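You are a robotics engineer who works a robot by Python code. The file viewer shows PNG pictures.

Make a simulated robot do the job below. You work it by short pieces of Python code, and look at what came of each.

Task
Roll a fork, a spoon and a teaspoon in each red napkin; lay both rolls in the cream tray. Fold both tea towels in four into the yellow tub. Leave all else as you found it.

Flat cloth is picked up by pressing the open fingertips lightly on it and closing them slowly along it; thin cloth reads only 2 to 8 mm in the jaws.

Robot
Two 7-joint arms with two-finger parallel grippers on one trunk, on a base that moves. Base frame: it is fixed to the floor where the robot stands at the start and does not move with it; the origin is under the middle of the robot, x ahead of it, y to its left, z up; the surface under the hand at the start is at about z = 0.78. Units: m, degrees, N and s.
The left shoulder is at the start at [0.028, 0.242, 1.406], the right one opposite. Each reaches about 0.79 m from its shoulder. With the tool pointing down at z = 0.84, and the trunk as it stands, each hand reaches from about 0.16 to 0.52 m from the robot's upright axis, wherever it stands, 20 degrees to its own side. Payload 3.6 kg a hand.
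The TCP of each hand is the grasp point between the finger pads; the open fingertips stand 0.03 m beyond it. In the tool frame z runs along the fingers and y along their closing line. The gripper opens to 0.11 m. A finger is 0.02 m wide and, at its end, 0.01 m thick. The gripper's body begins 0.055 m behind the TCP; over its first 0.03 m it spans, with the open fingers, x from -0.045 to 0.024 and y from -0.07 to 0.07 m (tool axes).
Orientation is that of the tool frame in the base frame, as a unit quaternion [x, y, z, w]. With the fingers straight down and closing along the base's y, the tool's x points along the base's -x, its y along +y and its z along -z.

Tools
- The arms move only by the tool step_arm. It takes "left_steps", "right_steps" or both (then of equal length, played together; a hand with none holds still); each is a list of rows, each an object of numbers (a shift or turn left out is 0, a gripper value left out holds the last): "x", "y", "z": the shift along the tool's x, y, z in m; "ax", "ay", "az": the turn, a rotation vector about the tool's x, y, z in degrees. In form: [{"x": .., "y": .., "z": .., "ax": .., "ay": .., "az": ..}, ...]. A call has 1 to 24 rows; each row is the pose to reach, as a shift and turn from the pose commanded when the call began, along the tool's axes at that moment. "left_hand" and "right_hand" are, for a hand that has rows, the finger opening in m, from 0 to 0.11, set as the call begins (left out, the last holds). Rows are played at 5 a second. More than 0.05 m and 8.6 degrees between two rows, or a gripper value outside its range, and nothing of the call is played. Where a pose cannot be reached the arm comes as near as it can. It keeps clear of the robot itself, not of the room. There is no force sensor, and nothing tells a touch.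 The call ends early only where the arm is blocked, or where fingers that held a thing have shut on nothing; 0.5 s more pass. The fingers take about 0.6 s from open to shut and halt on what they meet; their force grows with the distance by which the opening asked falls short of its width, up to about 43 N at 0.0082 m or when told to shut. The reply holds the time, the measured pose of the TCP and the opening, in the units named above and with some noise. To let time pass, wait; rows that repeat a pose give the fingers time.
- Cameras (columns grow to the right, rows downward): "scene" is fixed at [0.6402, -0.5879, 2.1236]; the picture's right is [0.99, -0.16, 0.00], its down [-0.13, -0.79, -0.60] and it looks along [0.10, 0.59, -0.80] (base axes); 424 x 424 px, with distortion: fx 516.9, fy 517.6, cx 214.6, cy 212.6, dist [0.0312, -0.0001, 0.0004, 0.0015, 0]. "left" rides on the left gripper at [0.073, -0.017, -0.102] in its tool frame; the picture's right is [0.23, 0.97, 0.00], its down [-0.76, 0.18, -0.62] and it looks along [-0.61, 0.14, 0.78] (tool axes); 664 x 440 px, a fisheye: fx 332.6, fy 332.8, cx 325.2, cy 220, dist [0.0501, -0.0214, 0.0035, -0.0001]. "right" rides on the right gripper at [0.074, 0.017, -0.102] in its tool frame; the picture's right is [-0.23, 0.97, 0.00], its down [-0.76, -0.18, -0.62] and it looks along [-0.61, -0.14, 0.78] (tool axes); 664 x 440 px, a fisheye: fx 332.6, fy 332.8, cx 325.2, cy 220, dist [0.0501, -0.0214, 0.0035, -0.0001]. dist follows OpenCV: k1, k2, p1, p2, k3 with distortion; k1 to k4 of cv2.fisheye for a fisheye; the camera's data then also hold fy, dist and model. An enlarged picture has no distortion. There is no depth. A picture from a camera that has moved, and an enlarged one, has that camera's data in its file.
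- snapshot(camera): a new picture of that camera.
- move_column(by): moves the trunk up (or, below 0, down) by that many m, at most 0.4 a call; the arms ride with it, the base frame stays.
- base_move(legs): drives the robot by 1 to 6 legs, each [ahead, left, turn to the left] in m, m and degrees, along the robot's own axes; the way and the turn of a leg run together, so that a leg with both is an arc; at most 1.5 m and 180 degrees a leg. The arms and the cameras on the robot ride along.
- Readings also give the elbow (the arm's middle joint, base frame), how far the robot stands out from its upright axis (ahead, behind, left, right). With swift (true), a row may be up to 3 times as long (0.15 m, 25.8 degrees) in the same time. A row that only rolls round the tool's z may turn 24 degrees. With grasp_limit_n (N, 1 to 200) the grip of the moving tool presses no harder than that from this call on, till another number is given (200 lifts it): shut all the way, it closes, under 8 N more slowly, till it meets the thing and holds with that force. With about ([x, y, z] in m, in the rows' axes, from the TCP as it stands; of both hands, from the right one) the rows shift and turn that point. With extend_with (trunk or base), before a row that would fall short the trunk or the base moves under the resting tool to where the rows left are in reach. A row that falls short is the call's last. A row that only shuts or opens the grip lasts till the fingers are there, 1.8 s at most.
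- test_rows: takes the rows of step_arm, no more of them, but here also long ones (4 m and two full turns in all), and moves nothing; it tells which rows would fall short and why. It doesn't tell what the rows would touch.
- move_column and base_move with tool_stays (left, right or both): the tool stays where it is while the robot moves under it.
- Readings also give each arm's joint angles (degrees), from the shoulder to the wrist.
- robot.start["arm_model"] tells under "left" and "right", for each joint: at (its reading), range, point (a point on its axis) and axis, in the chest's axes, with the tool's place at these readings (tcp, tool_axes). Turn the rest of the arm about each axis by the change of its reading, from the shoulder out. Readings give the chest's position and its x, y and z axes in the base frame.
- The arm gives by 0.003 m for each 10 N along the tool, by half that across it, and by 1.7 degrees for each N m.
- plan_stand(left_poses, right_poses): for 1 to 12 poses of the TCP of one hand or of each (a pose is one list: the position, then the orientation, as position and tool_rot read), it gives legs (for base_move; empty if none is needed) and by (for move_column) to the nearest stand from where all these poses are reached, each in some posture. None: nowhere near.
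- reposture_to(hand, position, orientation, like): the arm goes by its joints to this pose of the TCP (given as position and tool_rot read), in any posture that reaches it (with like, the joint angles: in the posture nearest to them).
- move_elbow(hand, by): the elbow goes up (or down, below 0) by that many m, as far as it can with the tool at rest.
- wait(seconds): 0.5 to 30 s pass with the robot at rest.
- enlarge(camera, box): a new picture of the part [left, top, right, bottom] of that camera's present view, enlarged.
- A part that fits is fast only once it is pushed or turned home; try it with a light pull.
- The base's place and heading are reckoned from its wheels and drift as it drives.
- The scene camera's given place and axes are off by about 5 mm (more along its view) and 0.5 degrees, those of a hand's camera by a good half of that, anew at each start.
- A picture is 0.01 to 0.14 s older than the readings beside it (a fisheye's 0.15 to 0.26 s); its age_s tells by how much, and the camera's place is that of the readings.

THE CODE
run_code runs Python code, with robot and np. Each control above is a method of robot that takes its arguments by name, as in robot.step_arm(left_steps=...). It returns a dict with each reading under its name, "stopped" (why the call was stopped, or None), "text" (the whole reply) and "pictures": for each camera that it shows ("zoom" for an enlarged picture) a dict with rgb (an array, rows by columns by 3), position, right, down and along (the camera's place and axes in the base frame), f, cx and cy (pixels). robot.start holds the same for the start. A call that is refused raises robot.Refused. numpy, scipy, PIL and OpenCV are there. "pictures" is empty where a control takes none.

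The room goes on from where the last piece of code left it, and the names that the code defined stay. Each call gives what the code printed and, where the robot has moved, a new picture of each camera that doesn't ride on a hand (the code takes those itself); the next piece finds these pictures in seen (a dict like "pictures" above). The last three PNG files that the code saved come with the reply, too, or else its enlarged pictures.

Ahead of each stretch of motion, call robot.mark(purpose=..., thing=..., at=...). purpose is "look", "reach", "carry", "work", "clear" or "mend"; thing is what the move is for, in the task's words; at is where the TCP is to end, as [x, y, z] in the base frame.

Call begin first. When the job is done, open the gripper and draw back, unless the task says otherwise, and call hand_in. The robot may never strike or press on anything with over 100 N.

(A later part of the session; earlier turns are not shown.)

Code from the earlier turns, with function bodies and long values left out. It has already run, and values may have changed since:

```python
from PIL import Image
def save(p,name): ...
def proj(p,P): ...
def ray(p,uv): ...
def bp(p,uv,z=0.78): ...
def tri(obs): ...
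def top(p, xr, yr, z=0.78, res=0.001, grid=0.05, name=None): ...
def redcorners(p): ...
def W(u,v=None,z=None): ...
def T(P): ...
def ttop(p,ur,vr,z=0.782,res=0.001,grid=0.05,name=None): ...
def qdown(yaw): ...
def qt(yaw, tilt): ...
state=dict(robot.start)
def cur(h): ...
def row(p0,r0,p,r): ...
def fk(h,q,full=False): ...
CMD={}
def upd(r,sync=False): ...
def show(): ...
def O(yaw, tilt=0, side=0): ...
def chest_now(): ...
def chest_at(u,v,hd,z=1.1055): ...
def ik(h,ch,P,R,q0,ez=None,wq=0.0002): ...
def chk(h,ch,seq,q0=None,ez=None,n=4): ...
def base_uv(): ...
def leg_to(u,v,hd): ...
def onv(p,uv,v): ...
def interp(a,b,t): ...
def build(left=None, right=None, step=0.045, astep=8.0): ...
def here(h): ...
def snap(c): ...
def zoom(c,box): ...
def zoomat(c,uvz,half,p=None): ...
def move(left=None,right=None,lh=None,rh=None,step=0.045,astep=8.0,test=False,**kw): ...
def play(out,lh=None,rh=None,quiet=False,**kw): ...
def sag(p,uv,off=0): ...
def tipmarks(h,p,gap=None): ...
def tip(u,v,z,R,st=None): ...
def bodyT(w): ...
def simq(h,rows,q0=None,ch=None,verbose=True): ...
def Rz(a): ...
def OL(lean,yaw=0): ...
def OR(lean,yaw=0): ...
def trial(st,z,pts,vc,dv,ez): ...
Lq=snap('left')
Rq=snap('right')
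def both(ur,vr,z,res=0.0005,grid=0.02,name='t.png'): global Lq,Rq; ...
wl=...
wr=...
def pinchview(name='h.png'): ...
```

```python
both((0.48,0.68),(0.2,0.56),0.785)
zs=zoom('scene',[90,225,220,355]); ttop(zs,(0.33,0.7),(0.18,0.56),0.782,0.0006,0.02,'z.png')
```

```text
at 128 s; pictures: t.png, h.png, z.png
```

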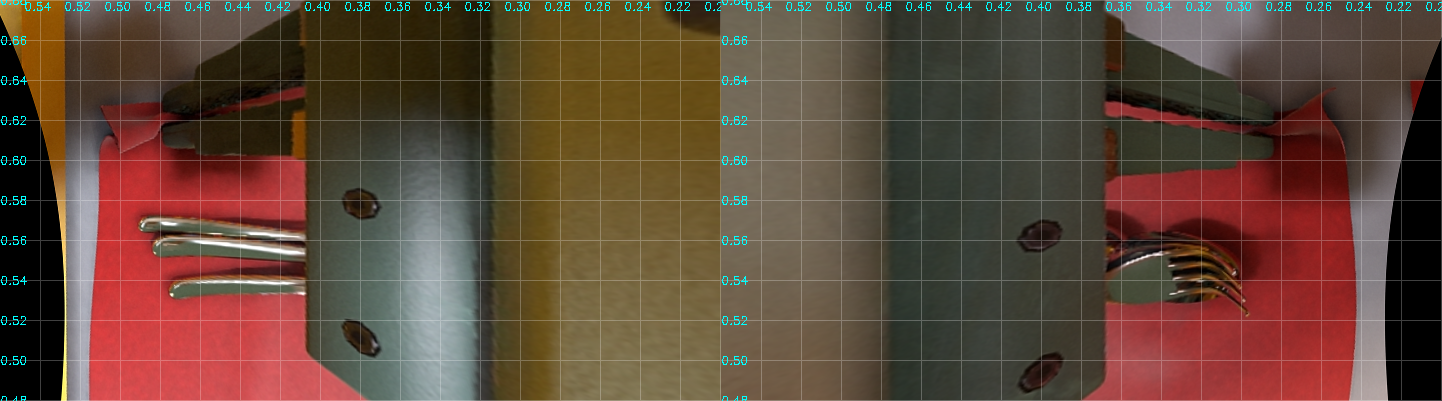

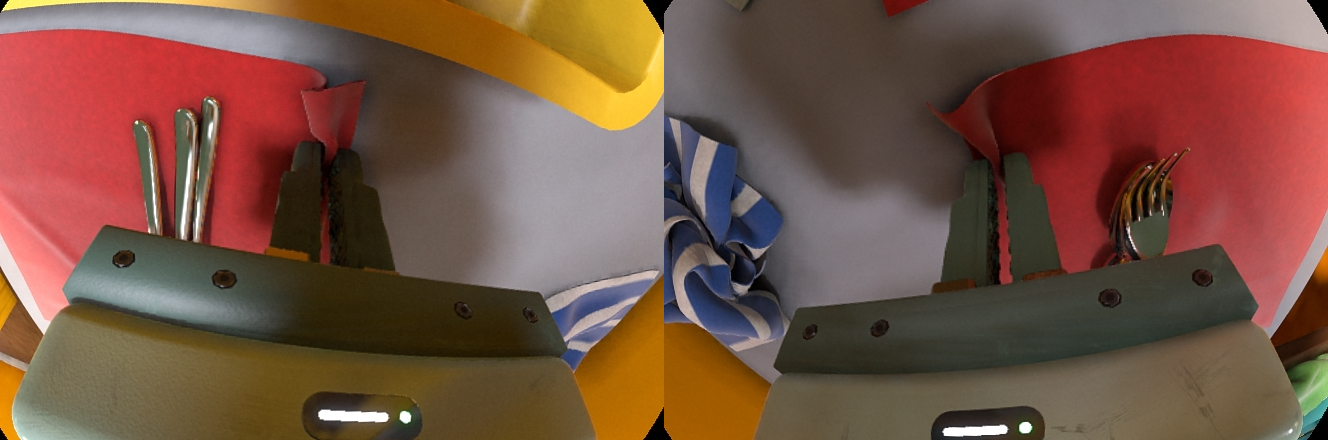

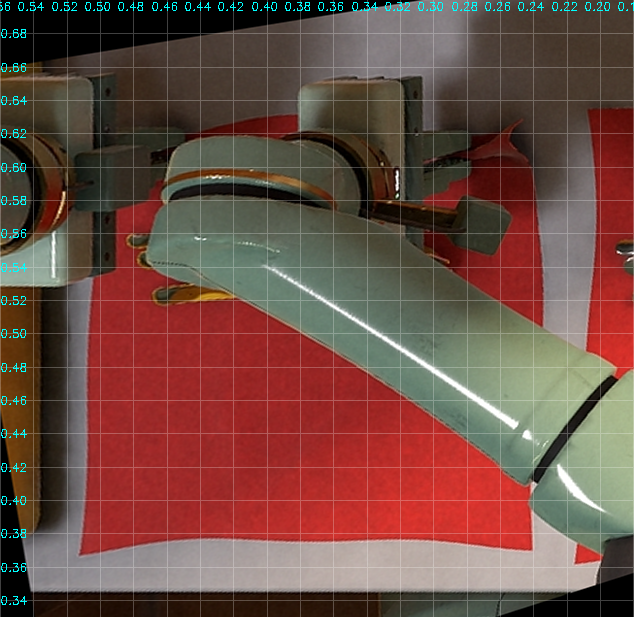

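```python
def pair(pts,vl,vr,st=0.014):
    return [tip(u,vl,z,OL(l),st) for u,z,l in pts],[tip(u,vr,z,OR(l),st) for u,z,l in pts]
pts=[(0.615,0.80,3),(0.60,0.818,10),(0.578,0.828,18),(0.55,0.83,26),(0.525,0.823,33),(0.508,0.808,38)]
wl,wr=pair(pts,0.469,0.289)
robot.mark(purpose='work',thing='left napkin',at=W(wl[-1][0]).tolist())
move(wl,wr,lh=0.0,rh=0.0,grasp_limit_n=20)
both((0.42,0.64),(0.2,0.56),0.79)
save(zoom('scene',[100,230,220,350]),'z.png')
```

```text
t 131.2 stopped None base uv [0.111 0.38 ] hd 0.0 chest [0.167 0.38  1.18 ]
left uvz [0.4893 0.4677 0.833 ] err [-0.3 -1.3  1.4] 0.4 gap 0.002 elb [0.444 0.743 1.046] q [73.8, 27.8, -111.2, 129.6, 54.2, -115.5, 59.2]
right uvz [0.4887 0.2894 0.8325] err [-0.8  0.4  0.9] 0.5 gap 0.0019 elb [0.357 0.    0.954] q [45.7, 31.4, -83.3, 129.8, 43.8, -121.1, 36.1]
at 131 s; pictures: scene, t.png, h.png, z.png
```

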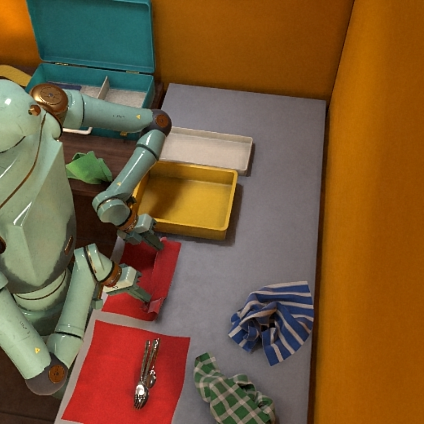

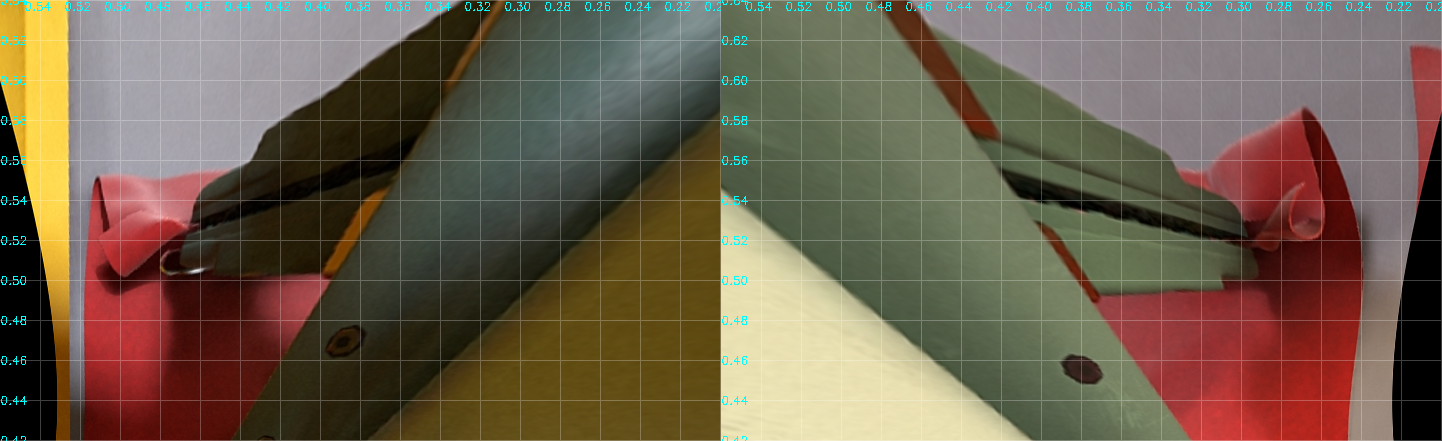

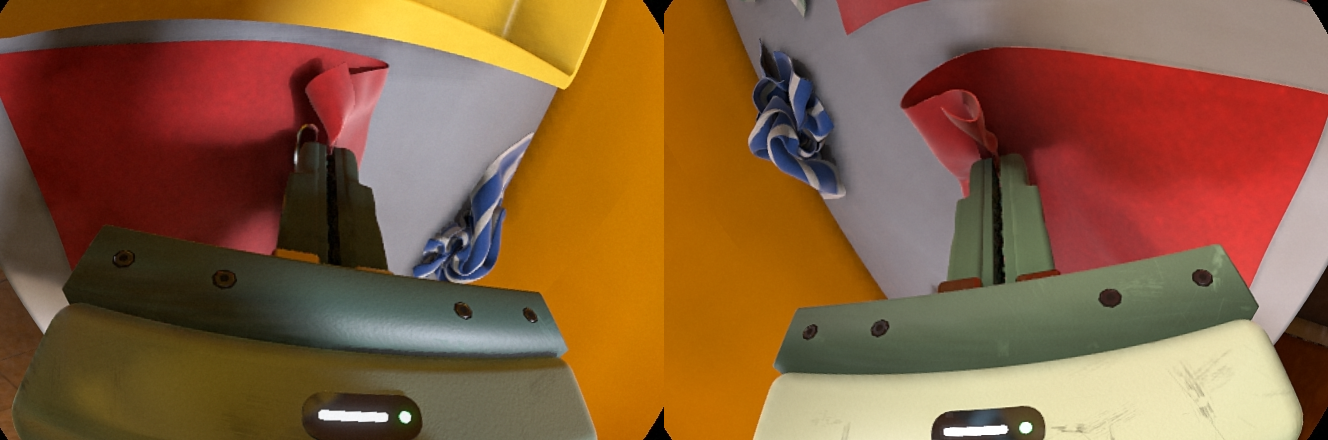

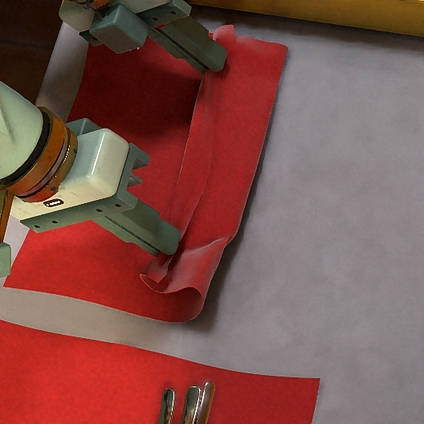

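```python
zs=zoom('scene',[118,232,208,322]); Image.fromarray(zs['rgb']).resize((848,848),Image.LANCZOS).save('z.png')
pinchview()
print(T(bp(Lq,[(310,127),(298,165)],0.785)))
```

```text
[[0.51392671 0.47554498 0.785     ]
 [0.51158698 0.45351493 0.785     ]]
at 131 s; pictures: z.png, h.png
```

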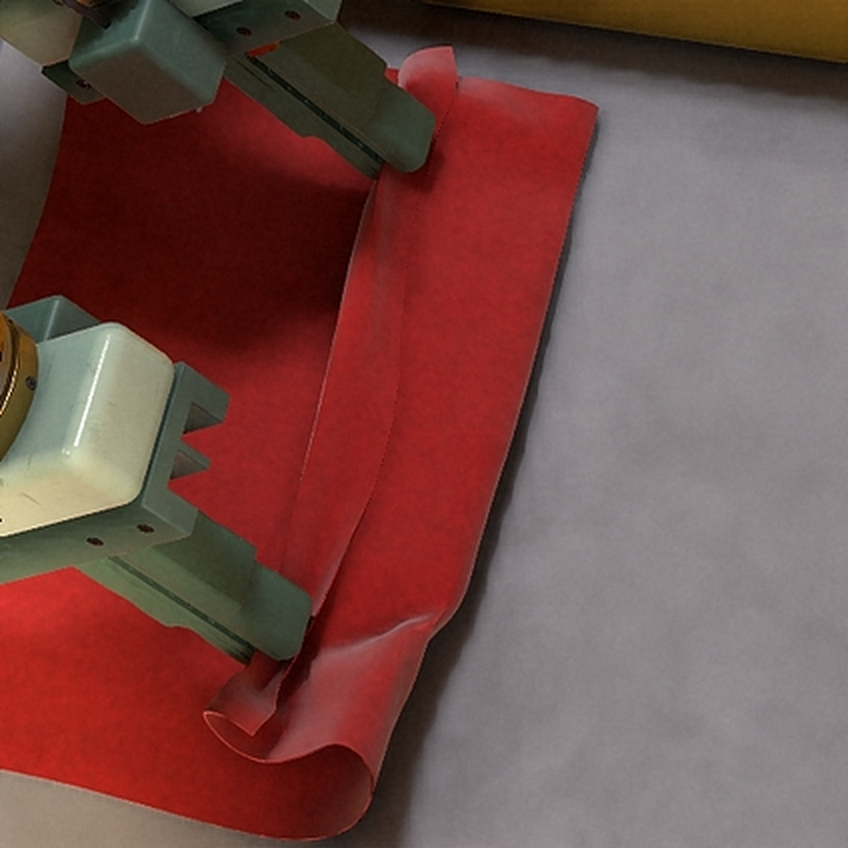

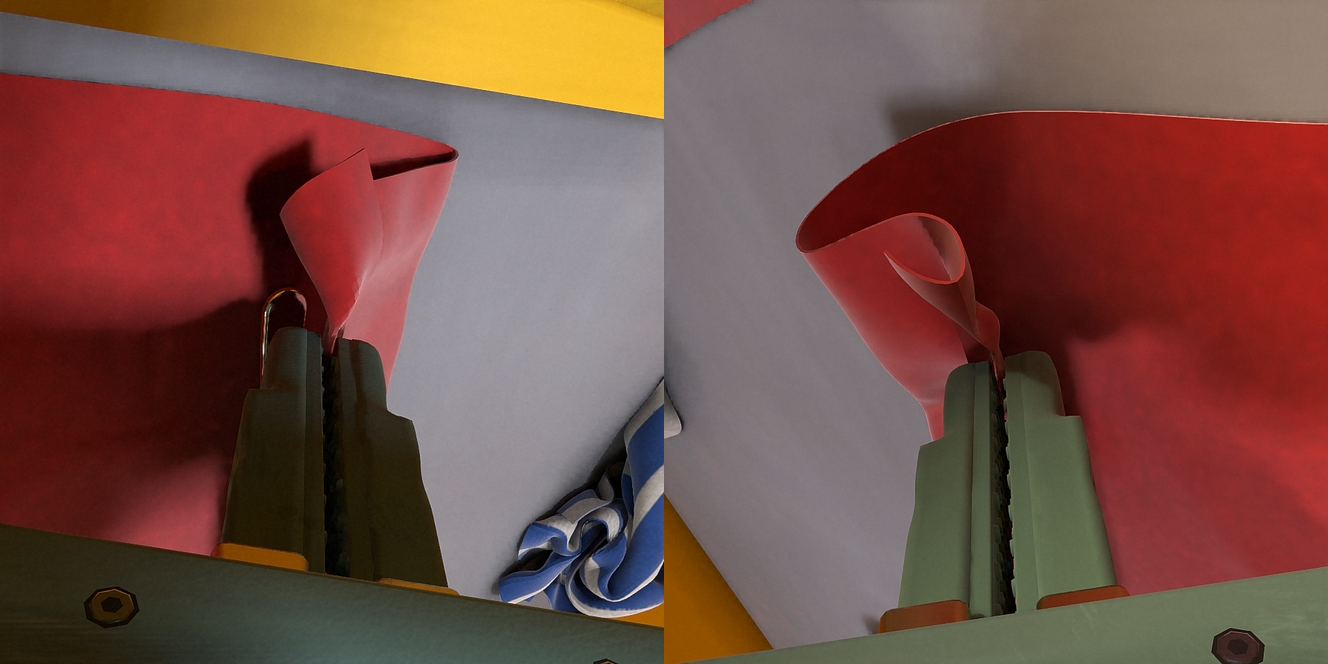

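```python
wl,wr=pair([(0.502,0.797,38)],0.469,0.289,0.007)
move(wl,wr,quiet=True)
robot.mark(purpose='clear',thing='left napkin',at=W(0.42,0.468,0.86).tolist())
move([here('left')],[here('right')],lh=0.014,rh=0.014,quiet=True)
wl,wr=pair([(0.485,0.803,36),(0.462,0.818,28)],0.469,0.289,0.012)
wl2,wr2=pair([(0.41,0.83,0)],0.469,0.289,0.03)
move(wl+wl2,wr+wr2)
both((0.34,0.6),(0.2,0.56),0.785)
zs=zoom('scene',[100,230,210,340]); Image.fromarray(zs['rgb']).resize((848,848),Image.LANCZOS).save('z.png')
```

```text
t 135.3 stopped None base uv [0.111 0.38 ] hd 0.0 chest [0.167 0.38  1.18 ]
left uvz [0.4092 0.4684 0.8605] err [-0.8 -0.6  0.5] 0.2 gap 0.0139 elb [0.451 0.754 1.074] q [78.5, 30.3, -99.0, 132.1, 97.8, -106.4, 47.3]
right uvz [0.4095 0.288  0.86  ] err [-0.5 -1.   0. ] 0.3 gap 0.0139 elb [0.391 0.007 0.98 ] q [53.6, 29.7, -74.8, 132.3, 105.6, -137.1, 53.2]
at 135 s; pictures: scene, t.png, h.png, z.png
```

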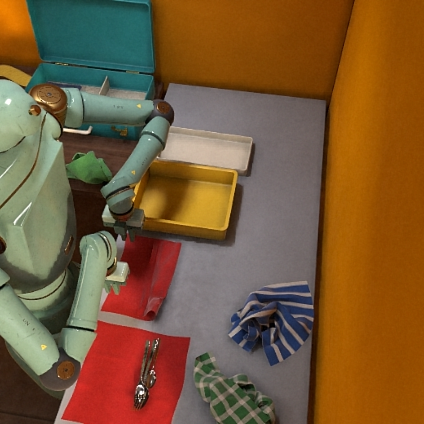

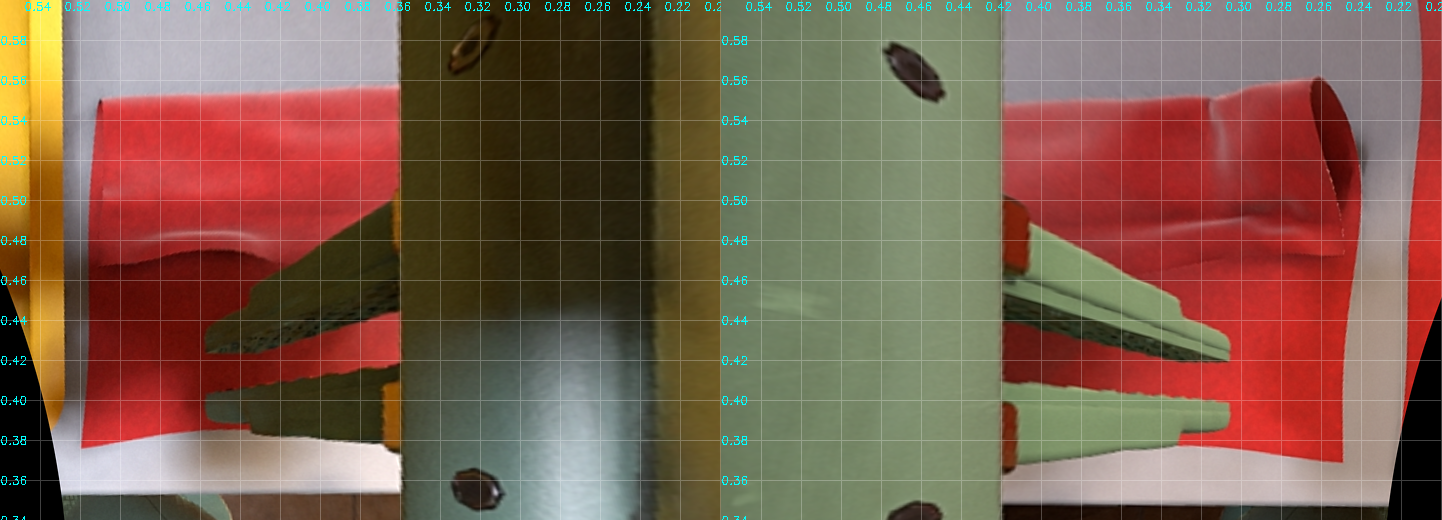

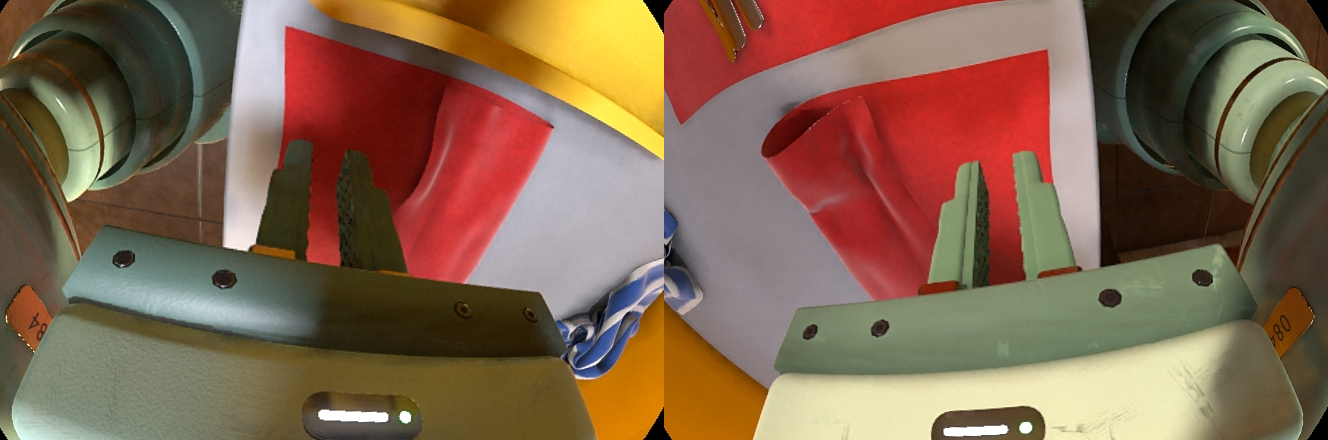

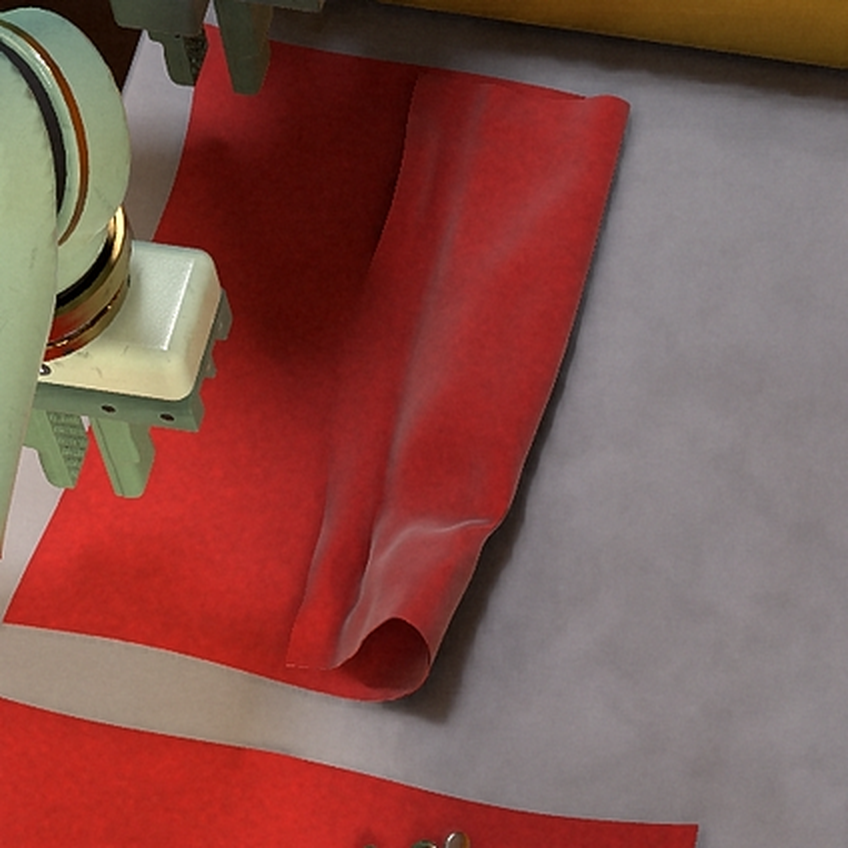

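```python
robot.mark(purpose='reach',thing='left napkin',at=W(0.402,0.289,0.81).tolist())
r=upd(robot.move_elbow(hand='right',by=0.12)); CMD['right']=cur('right')
wl=[tip(0.407,0.469,0.795,OL(0),0.02),tip(0.407,0.469,0.780,OL(0),0.007)]
wr=[tip(0.401,0.289,0.795,OR(0),0.02),tip(0.401,0.289,0.7805,OR(0),0.007)]
move(wl,wr,lh=0.03,rh=0.03)
both((0.34,0.6),(0.2,0.56),0.782)
```

```text
t 138.0 stopped None base uv [0.111 0.38 ] hd 0.0 chest [0.167 0.38  1.18 ]
left uvz [0.4061 0.4684 0.8112] err [-0.9 -0.6  1.2] 0.4 gap 0.0299 elb [0.435 0.754 1.041] q [71.2, 30.2, -101.4, 127.2, 87.7, -103.2, 42.9]
right uvz [0.4009 0.2889 0.8115] err [-0.1 -0.1  1. ] 0.1 gap 0.0298 elb [0.443 0.008 1.056] q [75.1, 29.6, -105.8, 128.0, 87.0, -99.2, 43.9]
at 138 s; pictures: scene, t.png, h.png
```

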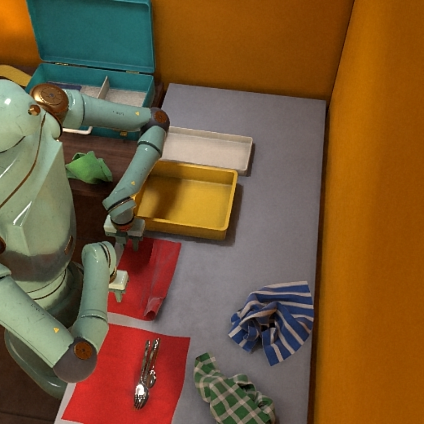

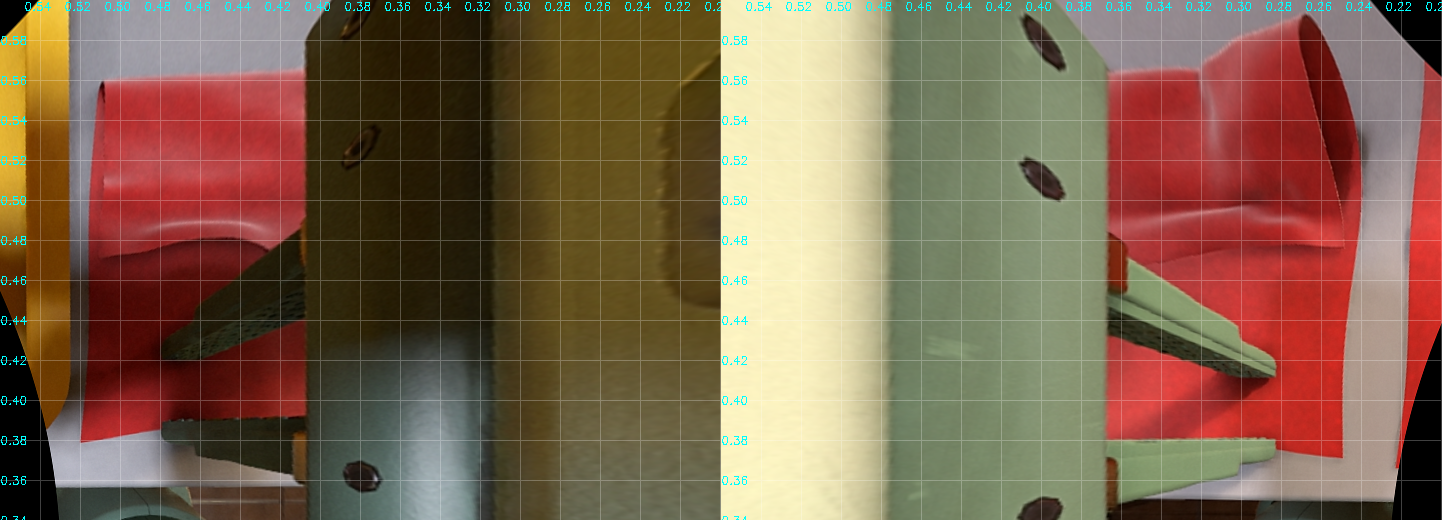

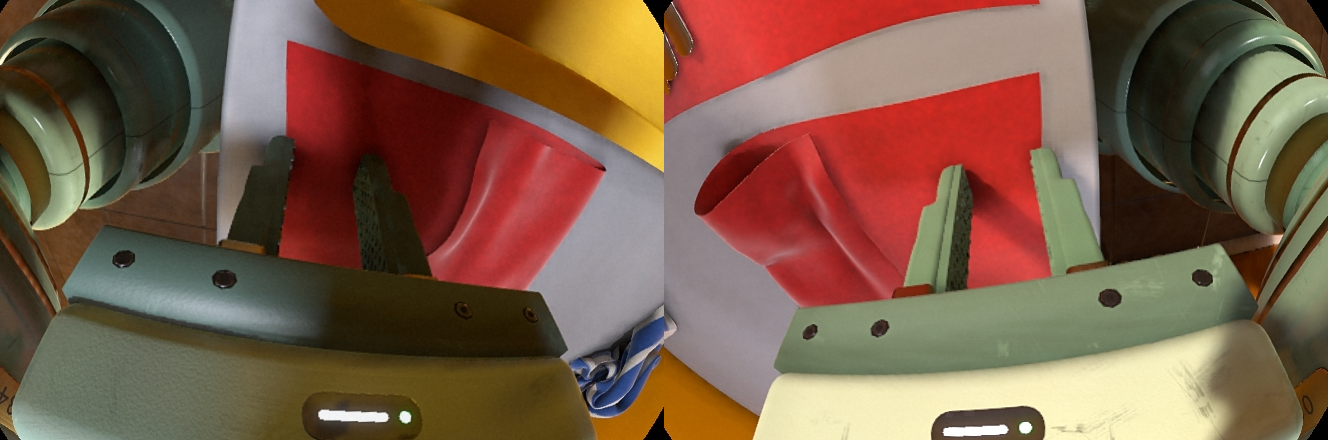

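```python
robot.mark(purpose='work',thing='left napkin',at=W(0.409,0.469,0.809).tolist())
move([tip(0.4095,0.469,0.7787,OL(0))],[tip(0.402,0.289,0.779,OR(0))],quiet=True)
move([here('left')],[here('right')],lh=0.0,rh=0.0,grasp_limit_n=7.5)
both((0.34,0.6),(0.2,0.56),0.785); pinchview()
```

```text
t 140.4 stopped None base uv [0.111 0.38 ] hd 0.0 chest [0.166 0.38  1.18 ]
left uvz [0.4088 0.4683 0.8112] err [-0.7 -0.7  2.5] 0.3 gap 0.0022 elb [0.436 0.754 1.041] q [71.3, 30.3, -101.1, 126.7, 87.8, -102.8, 42.1]
right uvz [0.4021 0.2892 0.8115] err [0.1 0.2 2.5] 0.4 gap 0.0049 elb [0.442 0.007 1.056] q [75.1, 29.8, -105.7, 128.0, 86.5, -98.9, 43.4]
at 140 s; pictures: scene, t.png, h.png
```

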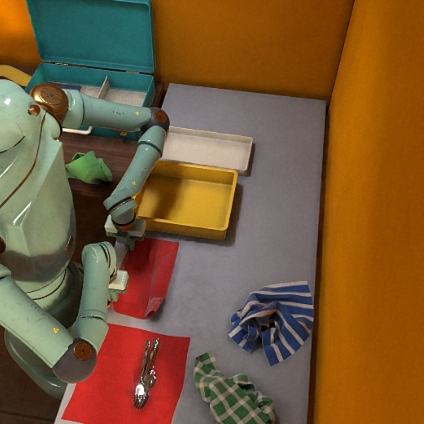

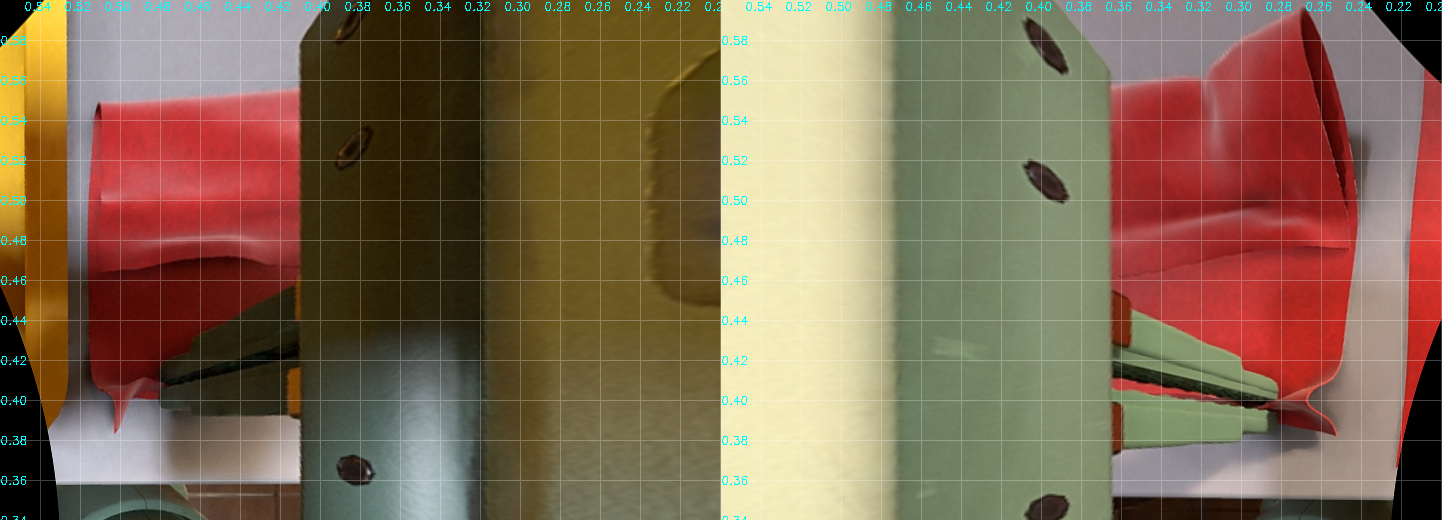

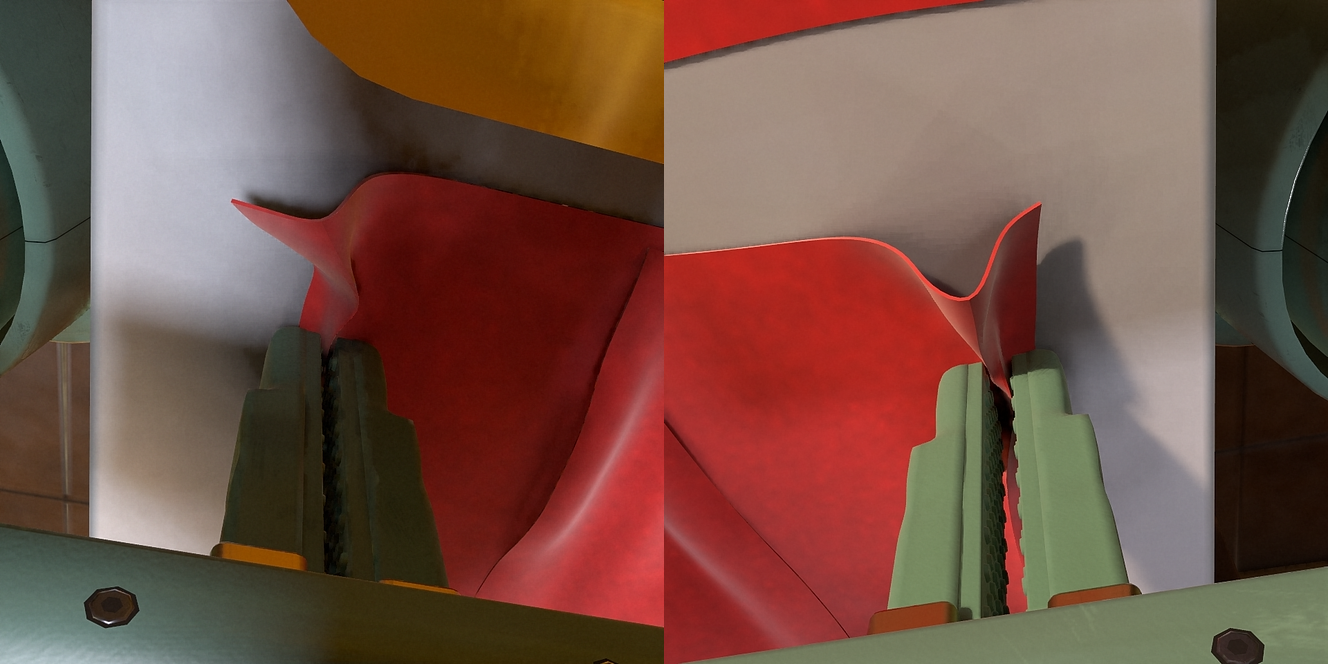

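```python
pl=[(0.416,0.812,-3),(0.438,0.843,-8),(0.475,0.862,-14),(0.515,0.858,-20),(0.546,0.836,-26),(0.563,0.808,-30)]
pr=[(0.409,0.812,-3),(0.432,0.847,-8),(0.47,0.868,-14),(0.51,0.866,-20),(0.54,0.848,-26),(0.558,0.823,-30)]
wl=pair(pl,0.470,0.288,0.018)[0]; wr=pair(pr,0.470,0.288,0.018)[1]
o=build(wl,wr); simq('left',o['left']); simq('right',o['right'])
robot.mark(purpose='work',thing='left napkin',at=W(wl[-1][0]).tolist())
move(wl,wr,lh=0.0,rh=0.0,grasp_limit_n=20)
both((0.42,0.64),(0.2,0.56),0.79); pinchview()
zs=zoom('scene',[120,230,230,340]); Image.fromarray(zs['rgb']).resize((848,848),Image.LANCZOS).save('z.png')
```

```text
left pred q [  79.   14.  -90.   64.  138. -119.   -0.] elbow [0.477 0.67  1.071] lowest [0.44  0.756 1.052] err 0.000
right pred q [  82.   16.  -94.   67.  141. -116.    0.] elbow [0.48  0.081 1.089] lowest [0.446 0.006 1.067] err 0.000
t 144.1 stopped None base uv [0.111 0.38 ] hd 0.0 chest [0.167 0.38  1.18 ]
left uvz [0.5772 0.4694 0.8347] err [-0.8 -0.6  0.7] 0.3 gap 0.0019 elb [0.478 0.672 1.073] q [79.3, 14.7, -90.9, 64.7, 138.3, -117.7, 0.0]
right uvz [0.5734 0.2884 0.8488] err [ 0.4  0.4 -0.2] 0.4 gap 0.0019 elb [0.481 0.079 1.092] q [83.5, 16.0, -95.9, 68.2, 141.4, -114.2, -0.5]
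at 144 s; pictures: scene, t.png, h.png, z.png
```

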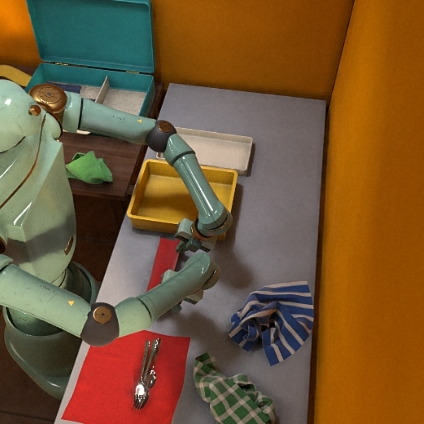

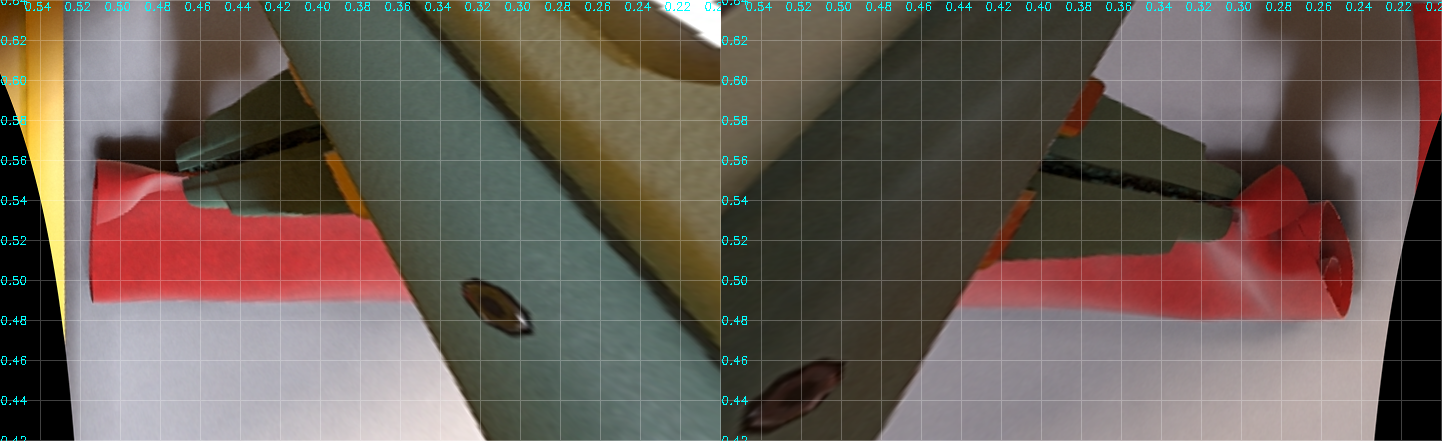

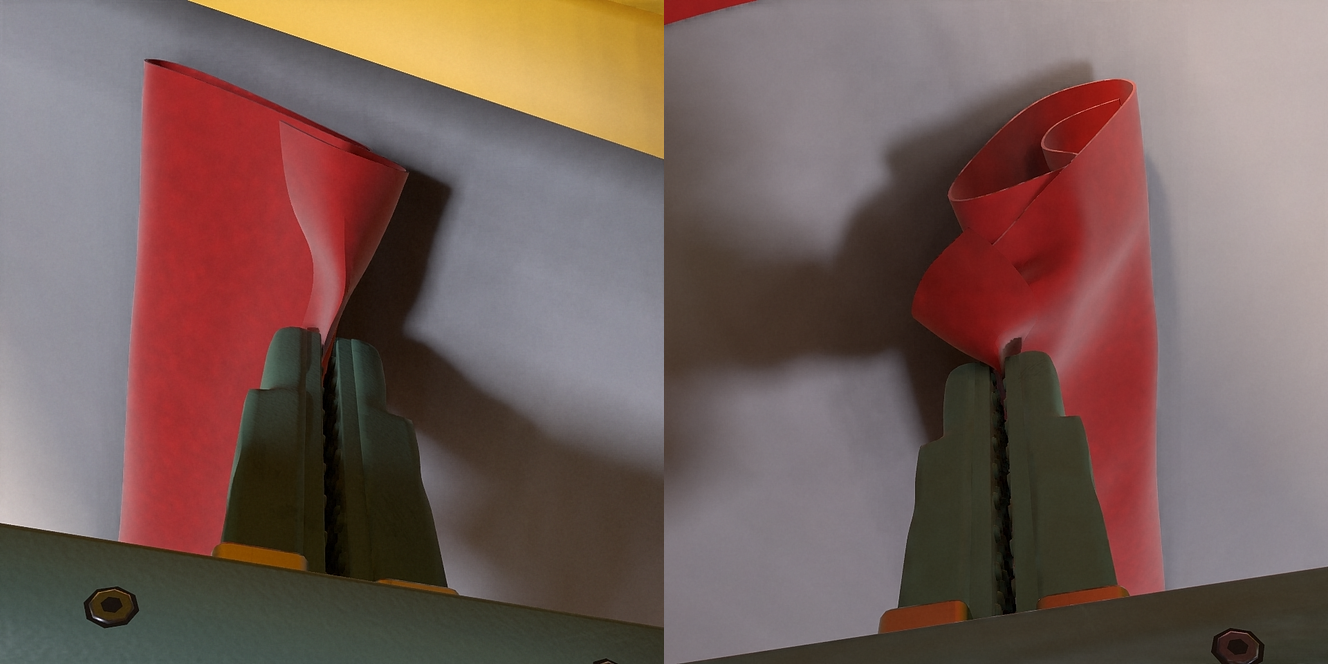

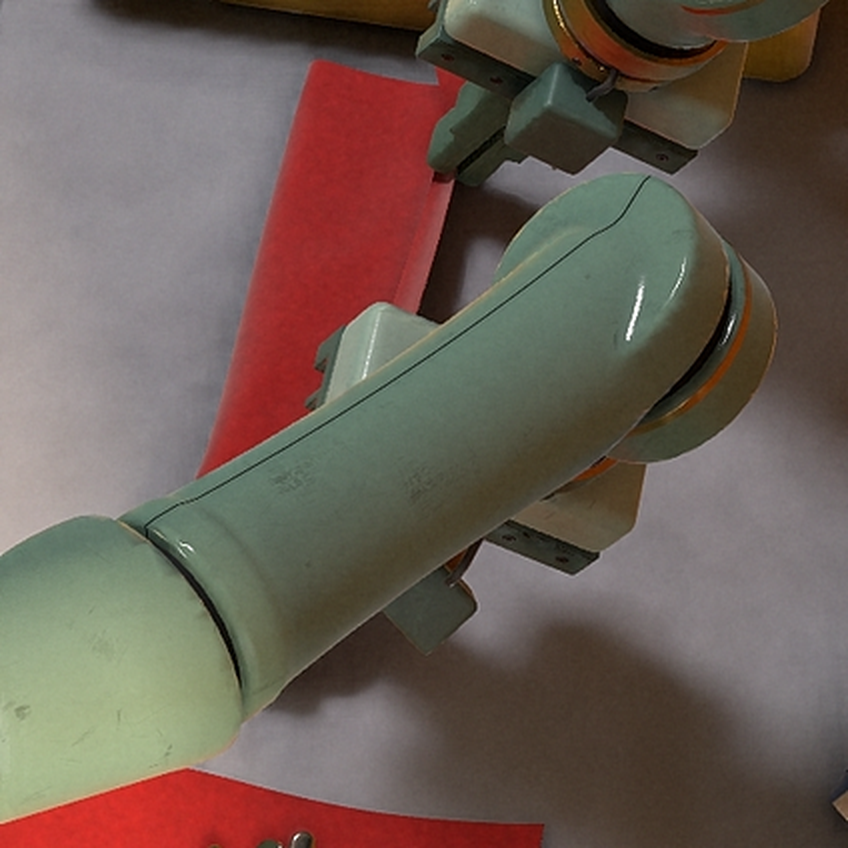

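```python
move([tip(0.569,0.470,0.795,OL(-30),0.007)],[tip(0.566,0.287,0.806,OR(-30),0.009)],quiet=True)
robot.mark(purpose='clear',thing='left napkin',at=W(0.6,0.46,0.88).tolist())
move([here('left')],[here('right')],lh=0.014,rh=0.014,quiet=True)
wl=[tip(0.585,0.47,0.80,OL(-28),0.012),tip(0.605,0.47,0.812,OL(-20),0.014),tip(0.59,0.46,0.86,OL(-5),0.03)]
wr=[tip(0.582,0.285,0.803,OR(-28),0.012),tip(0.602,0.283,0.812,OR(-20),0.014),tip(0.56,0.22,0.87,OR(-5),0.03)]
move(wl,wr)
both((0.42,0.64),(0.2,0.56),0.79)
zs=zoom('scene',[120,230,230,340]); Image.fromarray(zs['rgb']).resize((848,848),Image.LANCZOS).save('z.png')
```

```text
t 148.3 stopped None base uv [0.111 0.38 ] hd 0.0 chest [0.168 0.38  1.18 ]
left uvz [0.5922 0.4598 0.8899] err [-0.4 -0.2  0. ] 0.1 gap 0.0139 elb [0.477 0.717 1.108] q [85.5, 23.1, -89.4, 91.3, 115.7, -105.8, 11.9]
right uvz [0.563  0.2195 0.8995] err [ 0.4 -0.5 -0.4] 0.2 gap 0.0139 elb [ 0.444 -0.034  1.131] q [89.2, 38.5, -93.6, 105.4, 116.4, -101.9, 8.6]
at 148 s; pictures: scene, t.png, h.png, z.png
```

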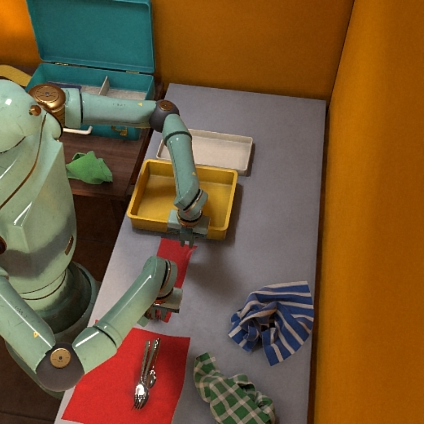

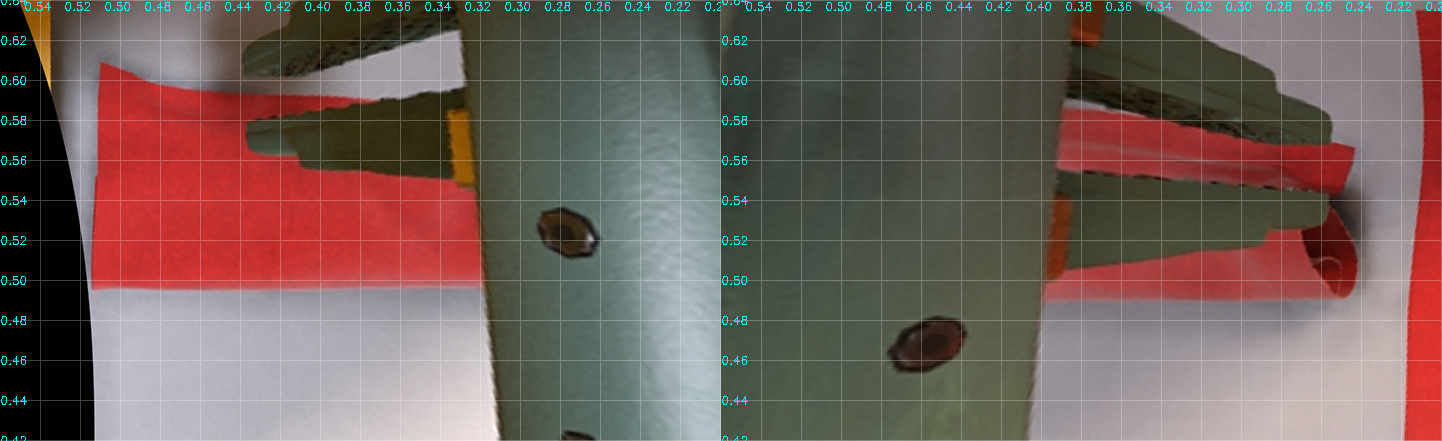

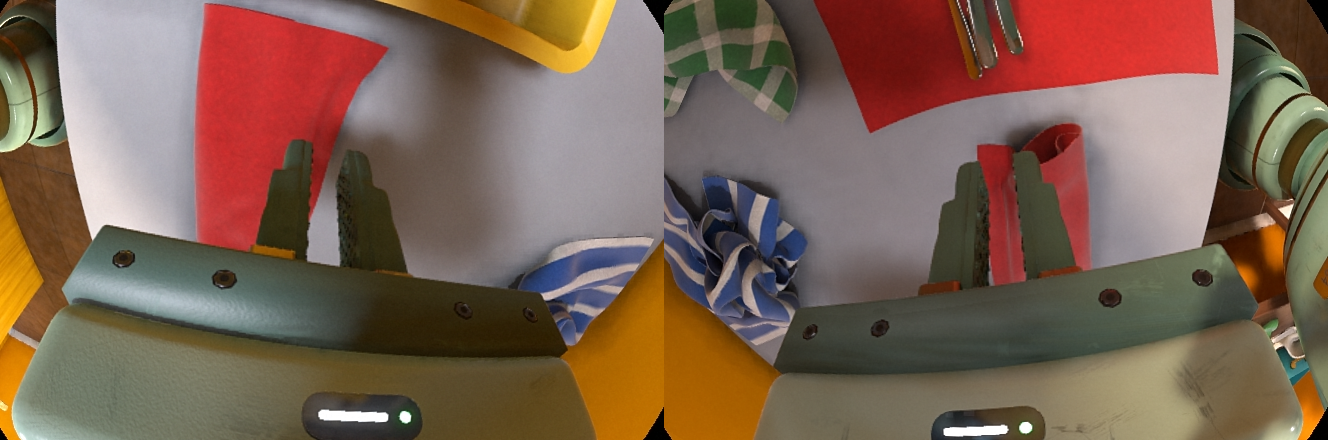

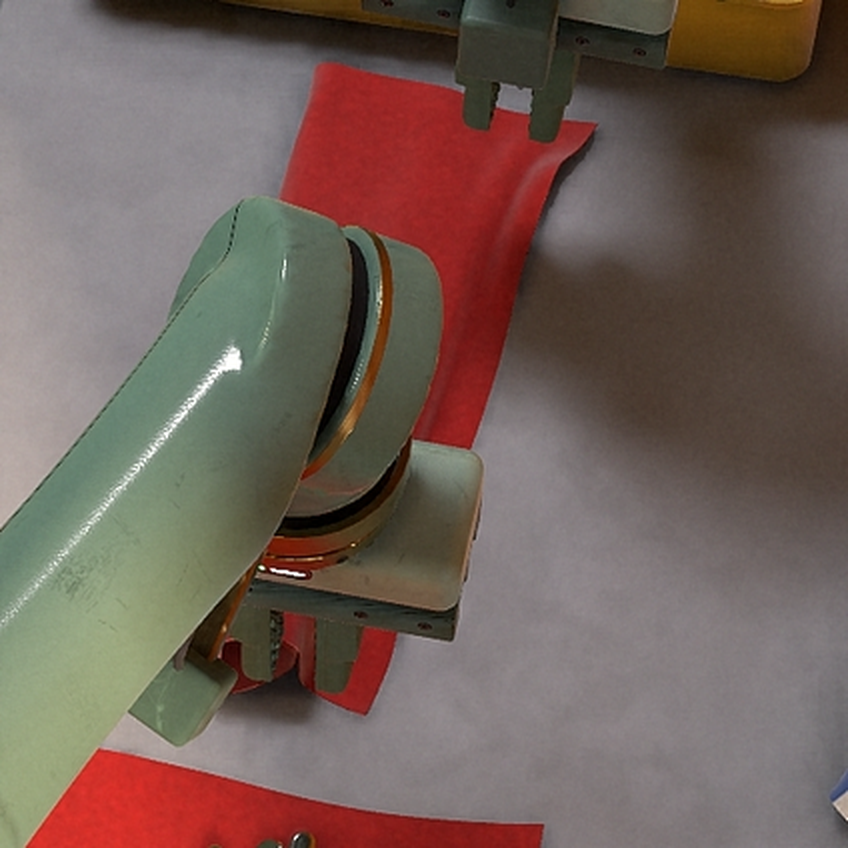

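```python
robot.mark(purpose='reach',thing='left roll',at=W(0.524,0.39,0.8145).tolist())
move([tip(0.535,0.40,0.845,OL(0),0.03),tip(0.525,0.39,0.815,OL(0),0.02),tip(0.524,0.39,0.7845,OL(0),0.012)],lh=0.085)
both((0.42,0.64),(0.2,0.56),0.79)
```

```text
t 150.4 stopped None base uv [0.111 0.38 ] hd 0.0 chest [0.168 0.38  1.179]
left uvz [0.5237 0.3898 0.8144] err [-0.3 -0.2 -0.1] 0.1 gap 0.0847 elb [0.472 0.67  1.055] q [76.4, 14.2, -95.3, 96.5, 97.2, -99.0, 25.4]
right uvz [0.563  0.2195 0.8993] err [ 0.4 -0.5 -0.6] 0.2 gap 0.0139 elb [ 0.444 -0.034  1.131] q [89.2, 38.4, -93.7, 105.3, 116.6, -102.0, 8.7]
at 151 s; pictures: scene, t.png, h.png
```

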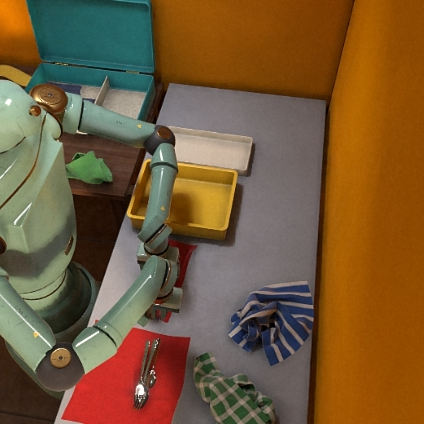

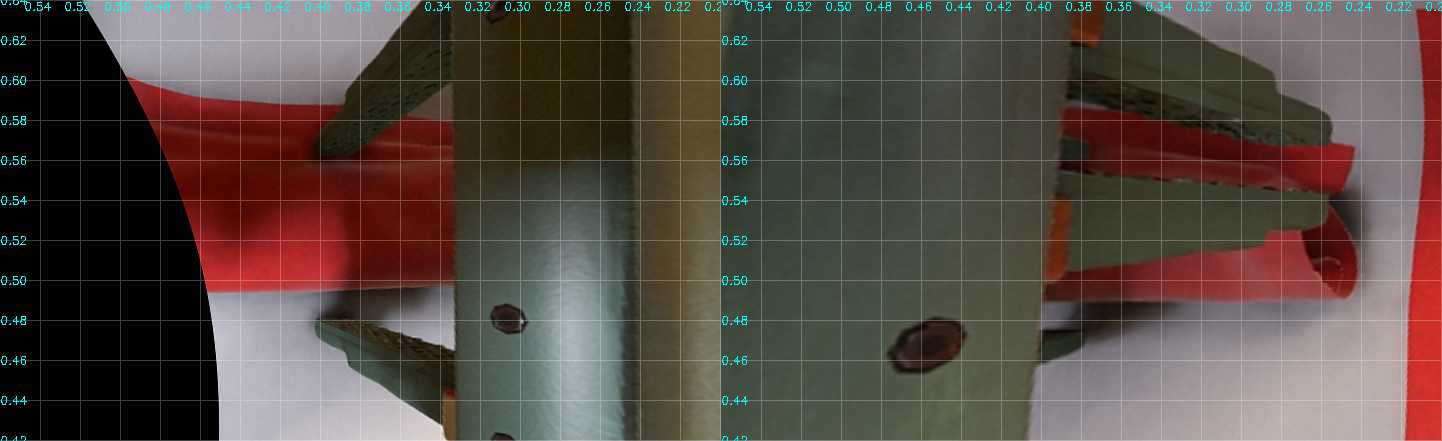

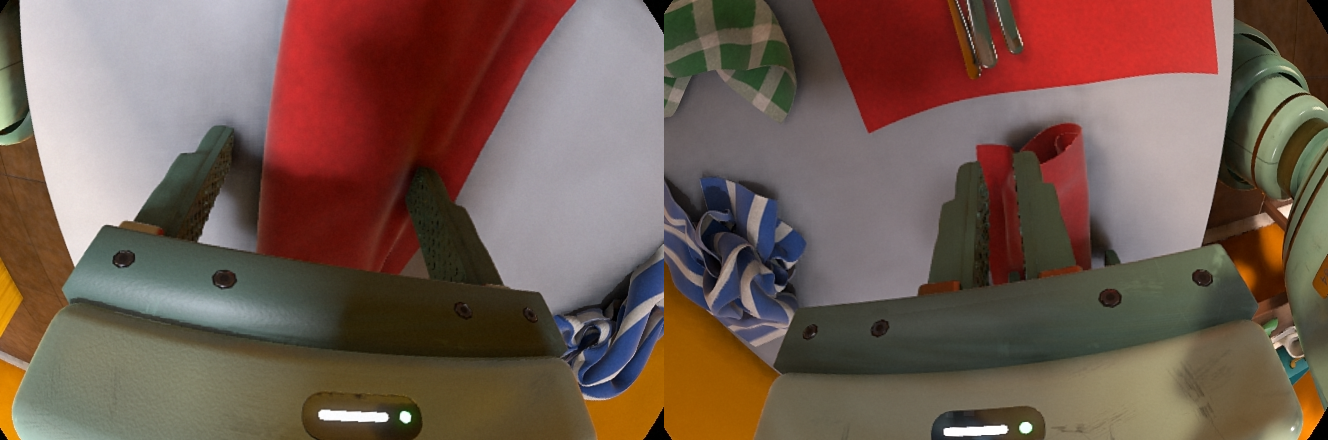

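```python
move([tip(0.525,0.39,0.7835,OL(0))],lh=0.0,grasp_limit_n=7.5,quiet=True)
move([here('left')],lh=0.0,grasp_limit_n=18)
both((0.42,0.64),(0.2,0.56),0.79)
```

```text
t 152.9 stopped None base uv [0.111 0.38 ] hd 0.0 chest [0.167 0.38  1.179]
left uvz [0.525  0.3895 0.8139] err [-0.  -0.5  0.4] 0.2 gap 0.049 elb [0.471 0.67  1.055] q [76.2, 14.3, -95.1, 96.2, 97.1, -98.6, 24.8]
right uvz [0.5629 0.2195 0.8996] err [ 0.3 -0.5 -0.3] 0.2 gap 0.0139 elb [ 0.444 -0.034  1.131] q [89.2, 38.4, -93.7, 105.3, 116.6, -102.0, 8.6]
at 153 s; pictures: scene, t.png, h.png
```

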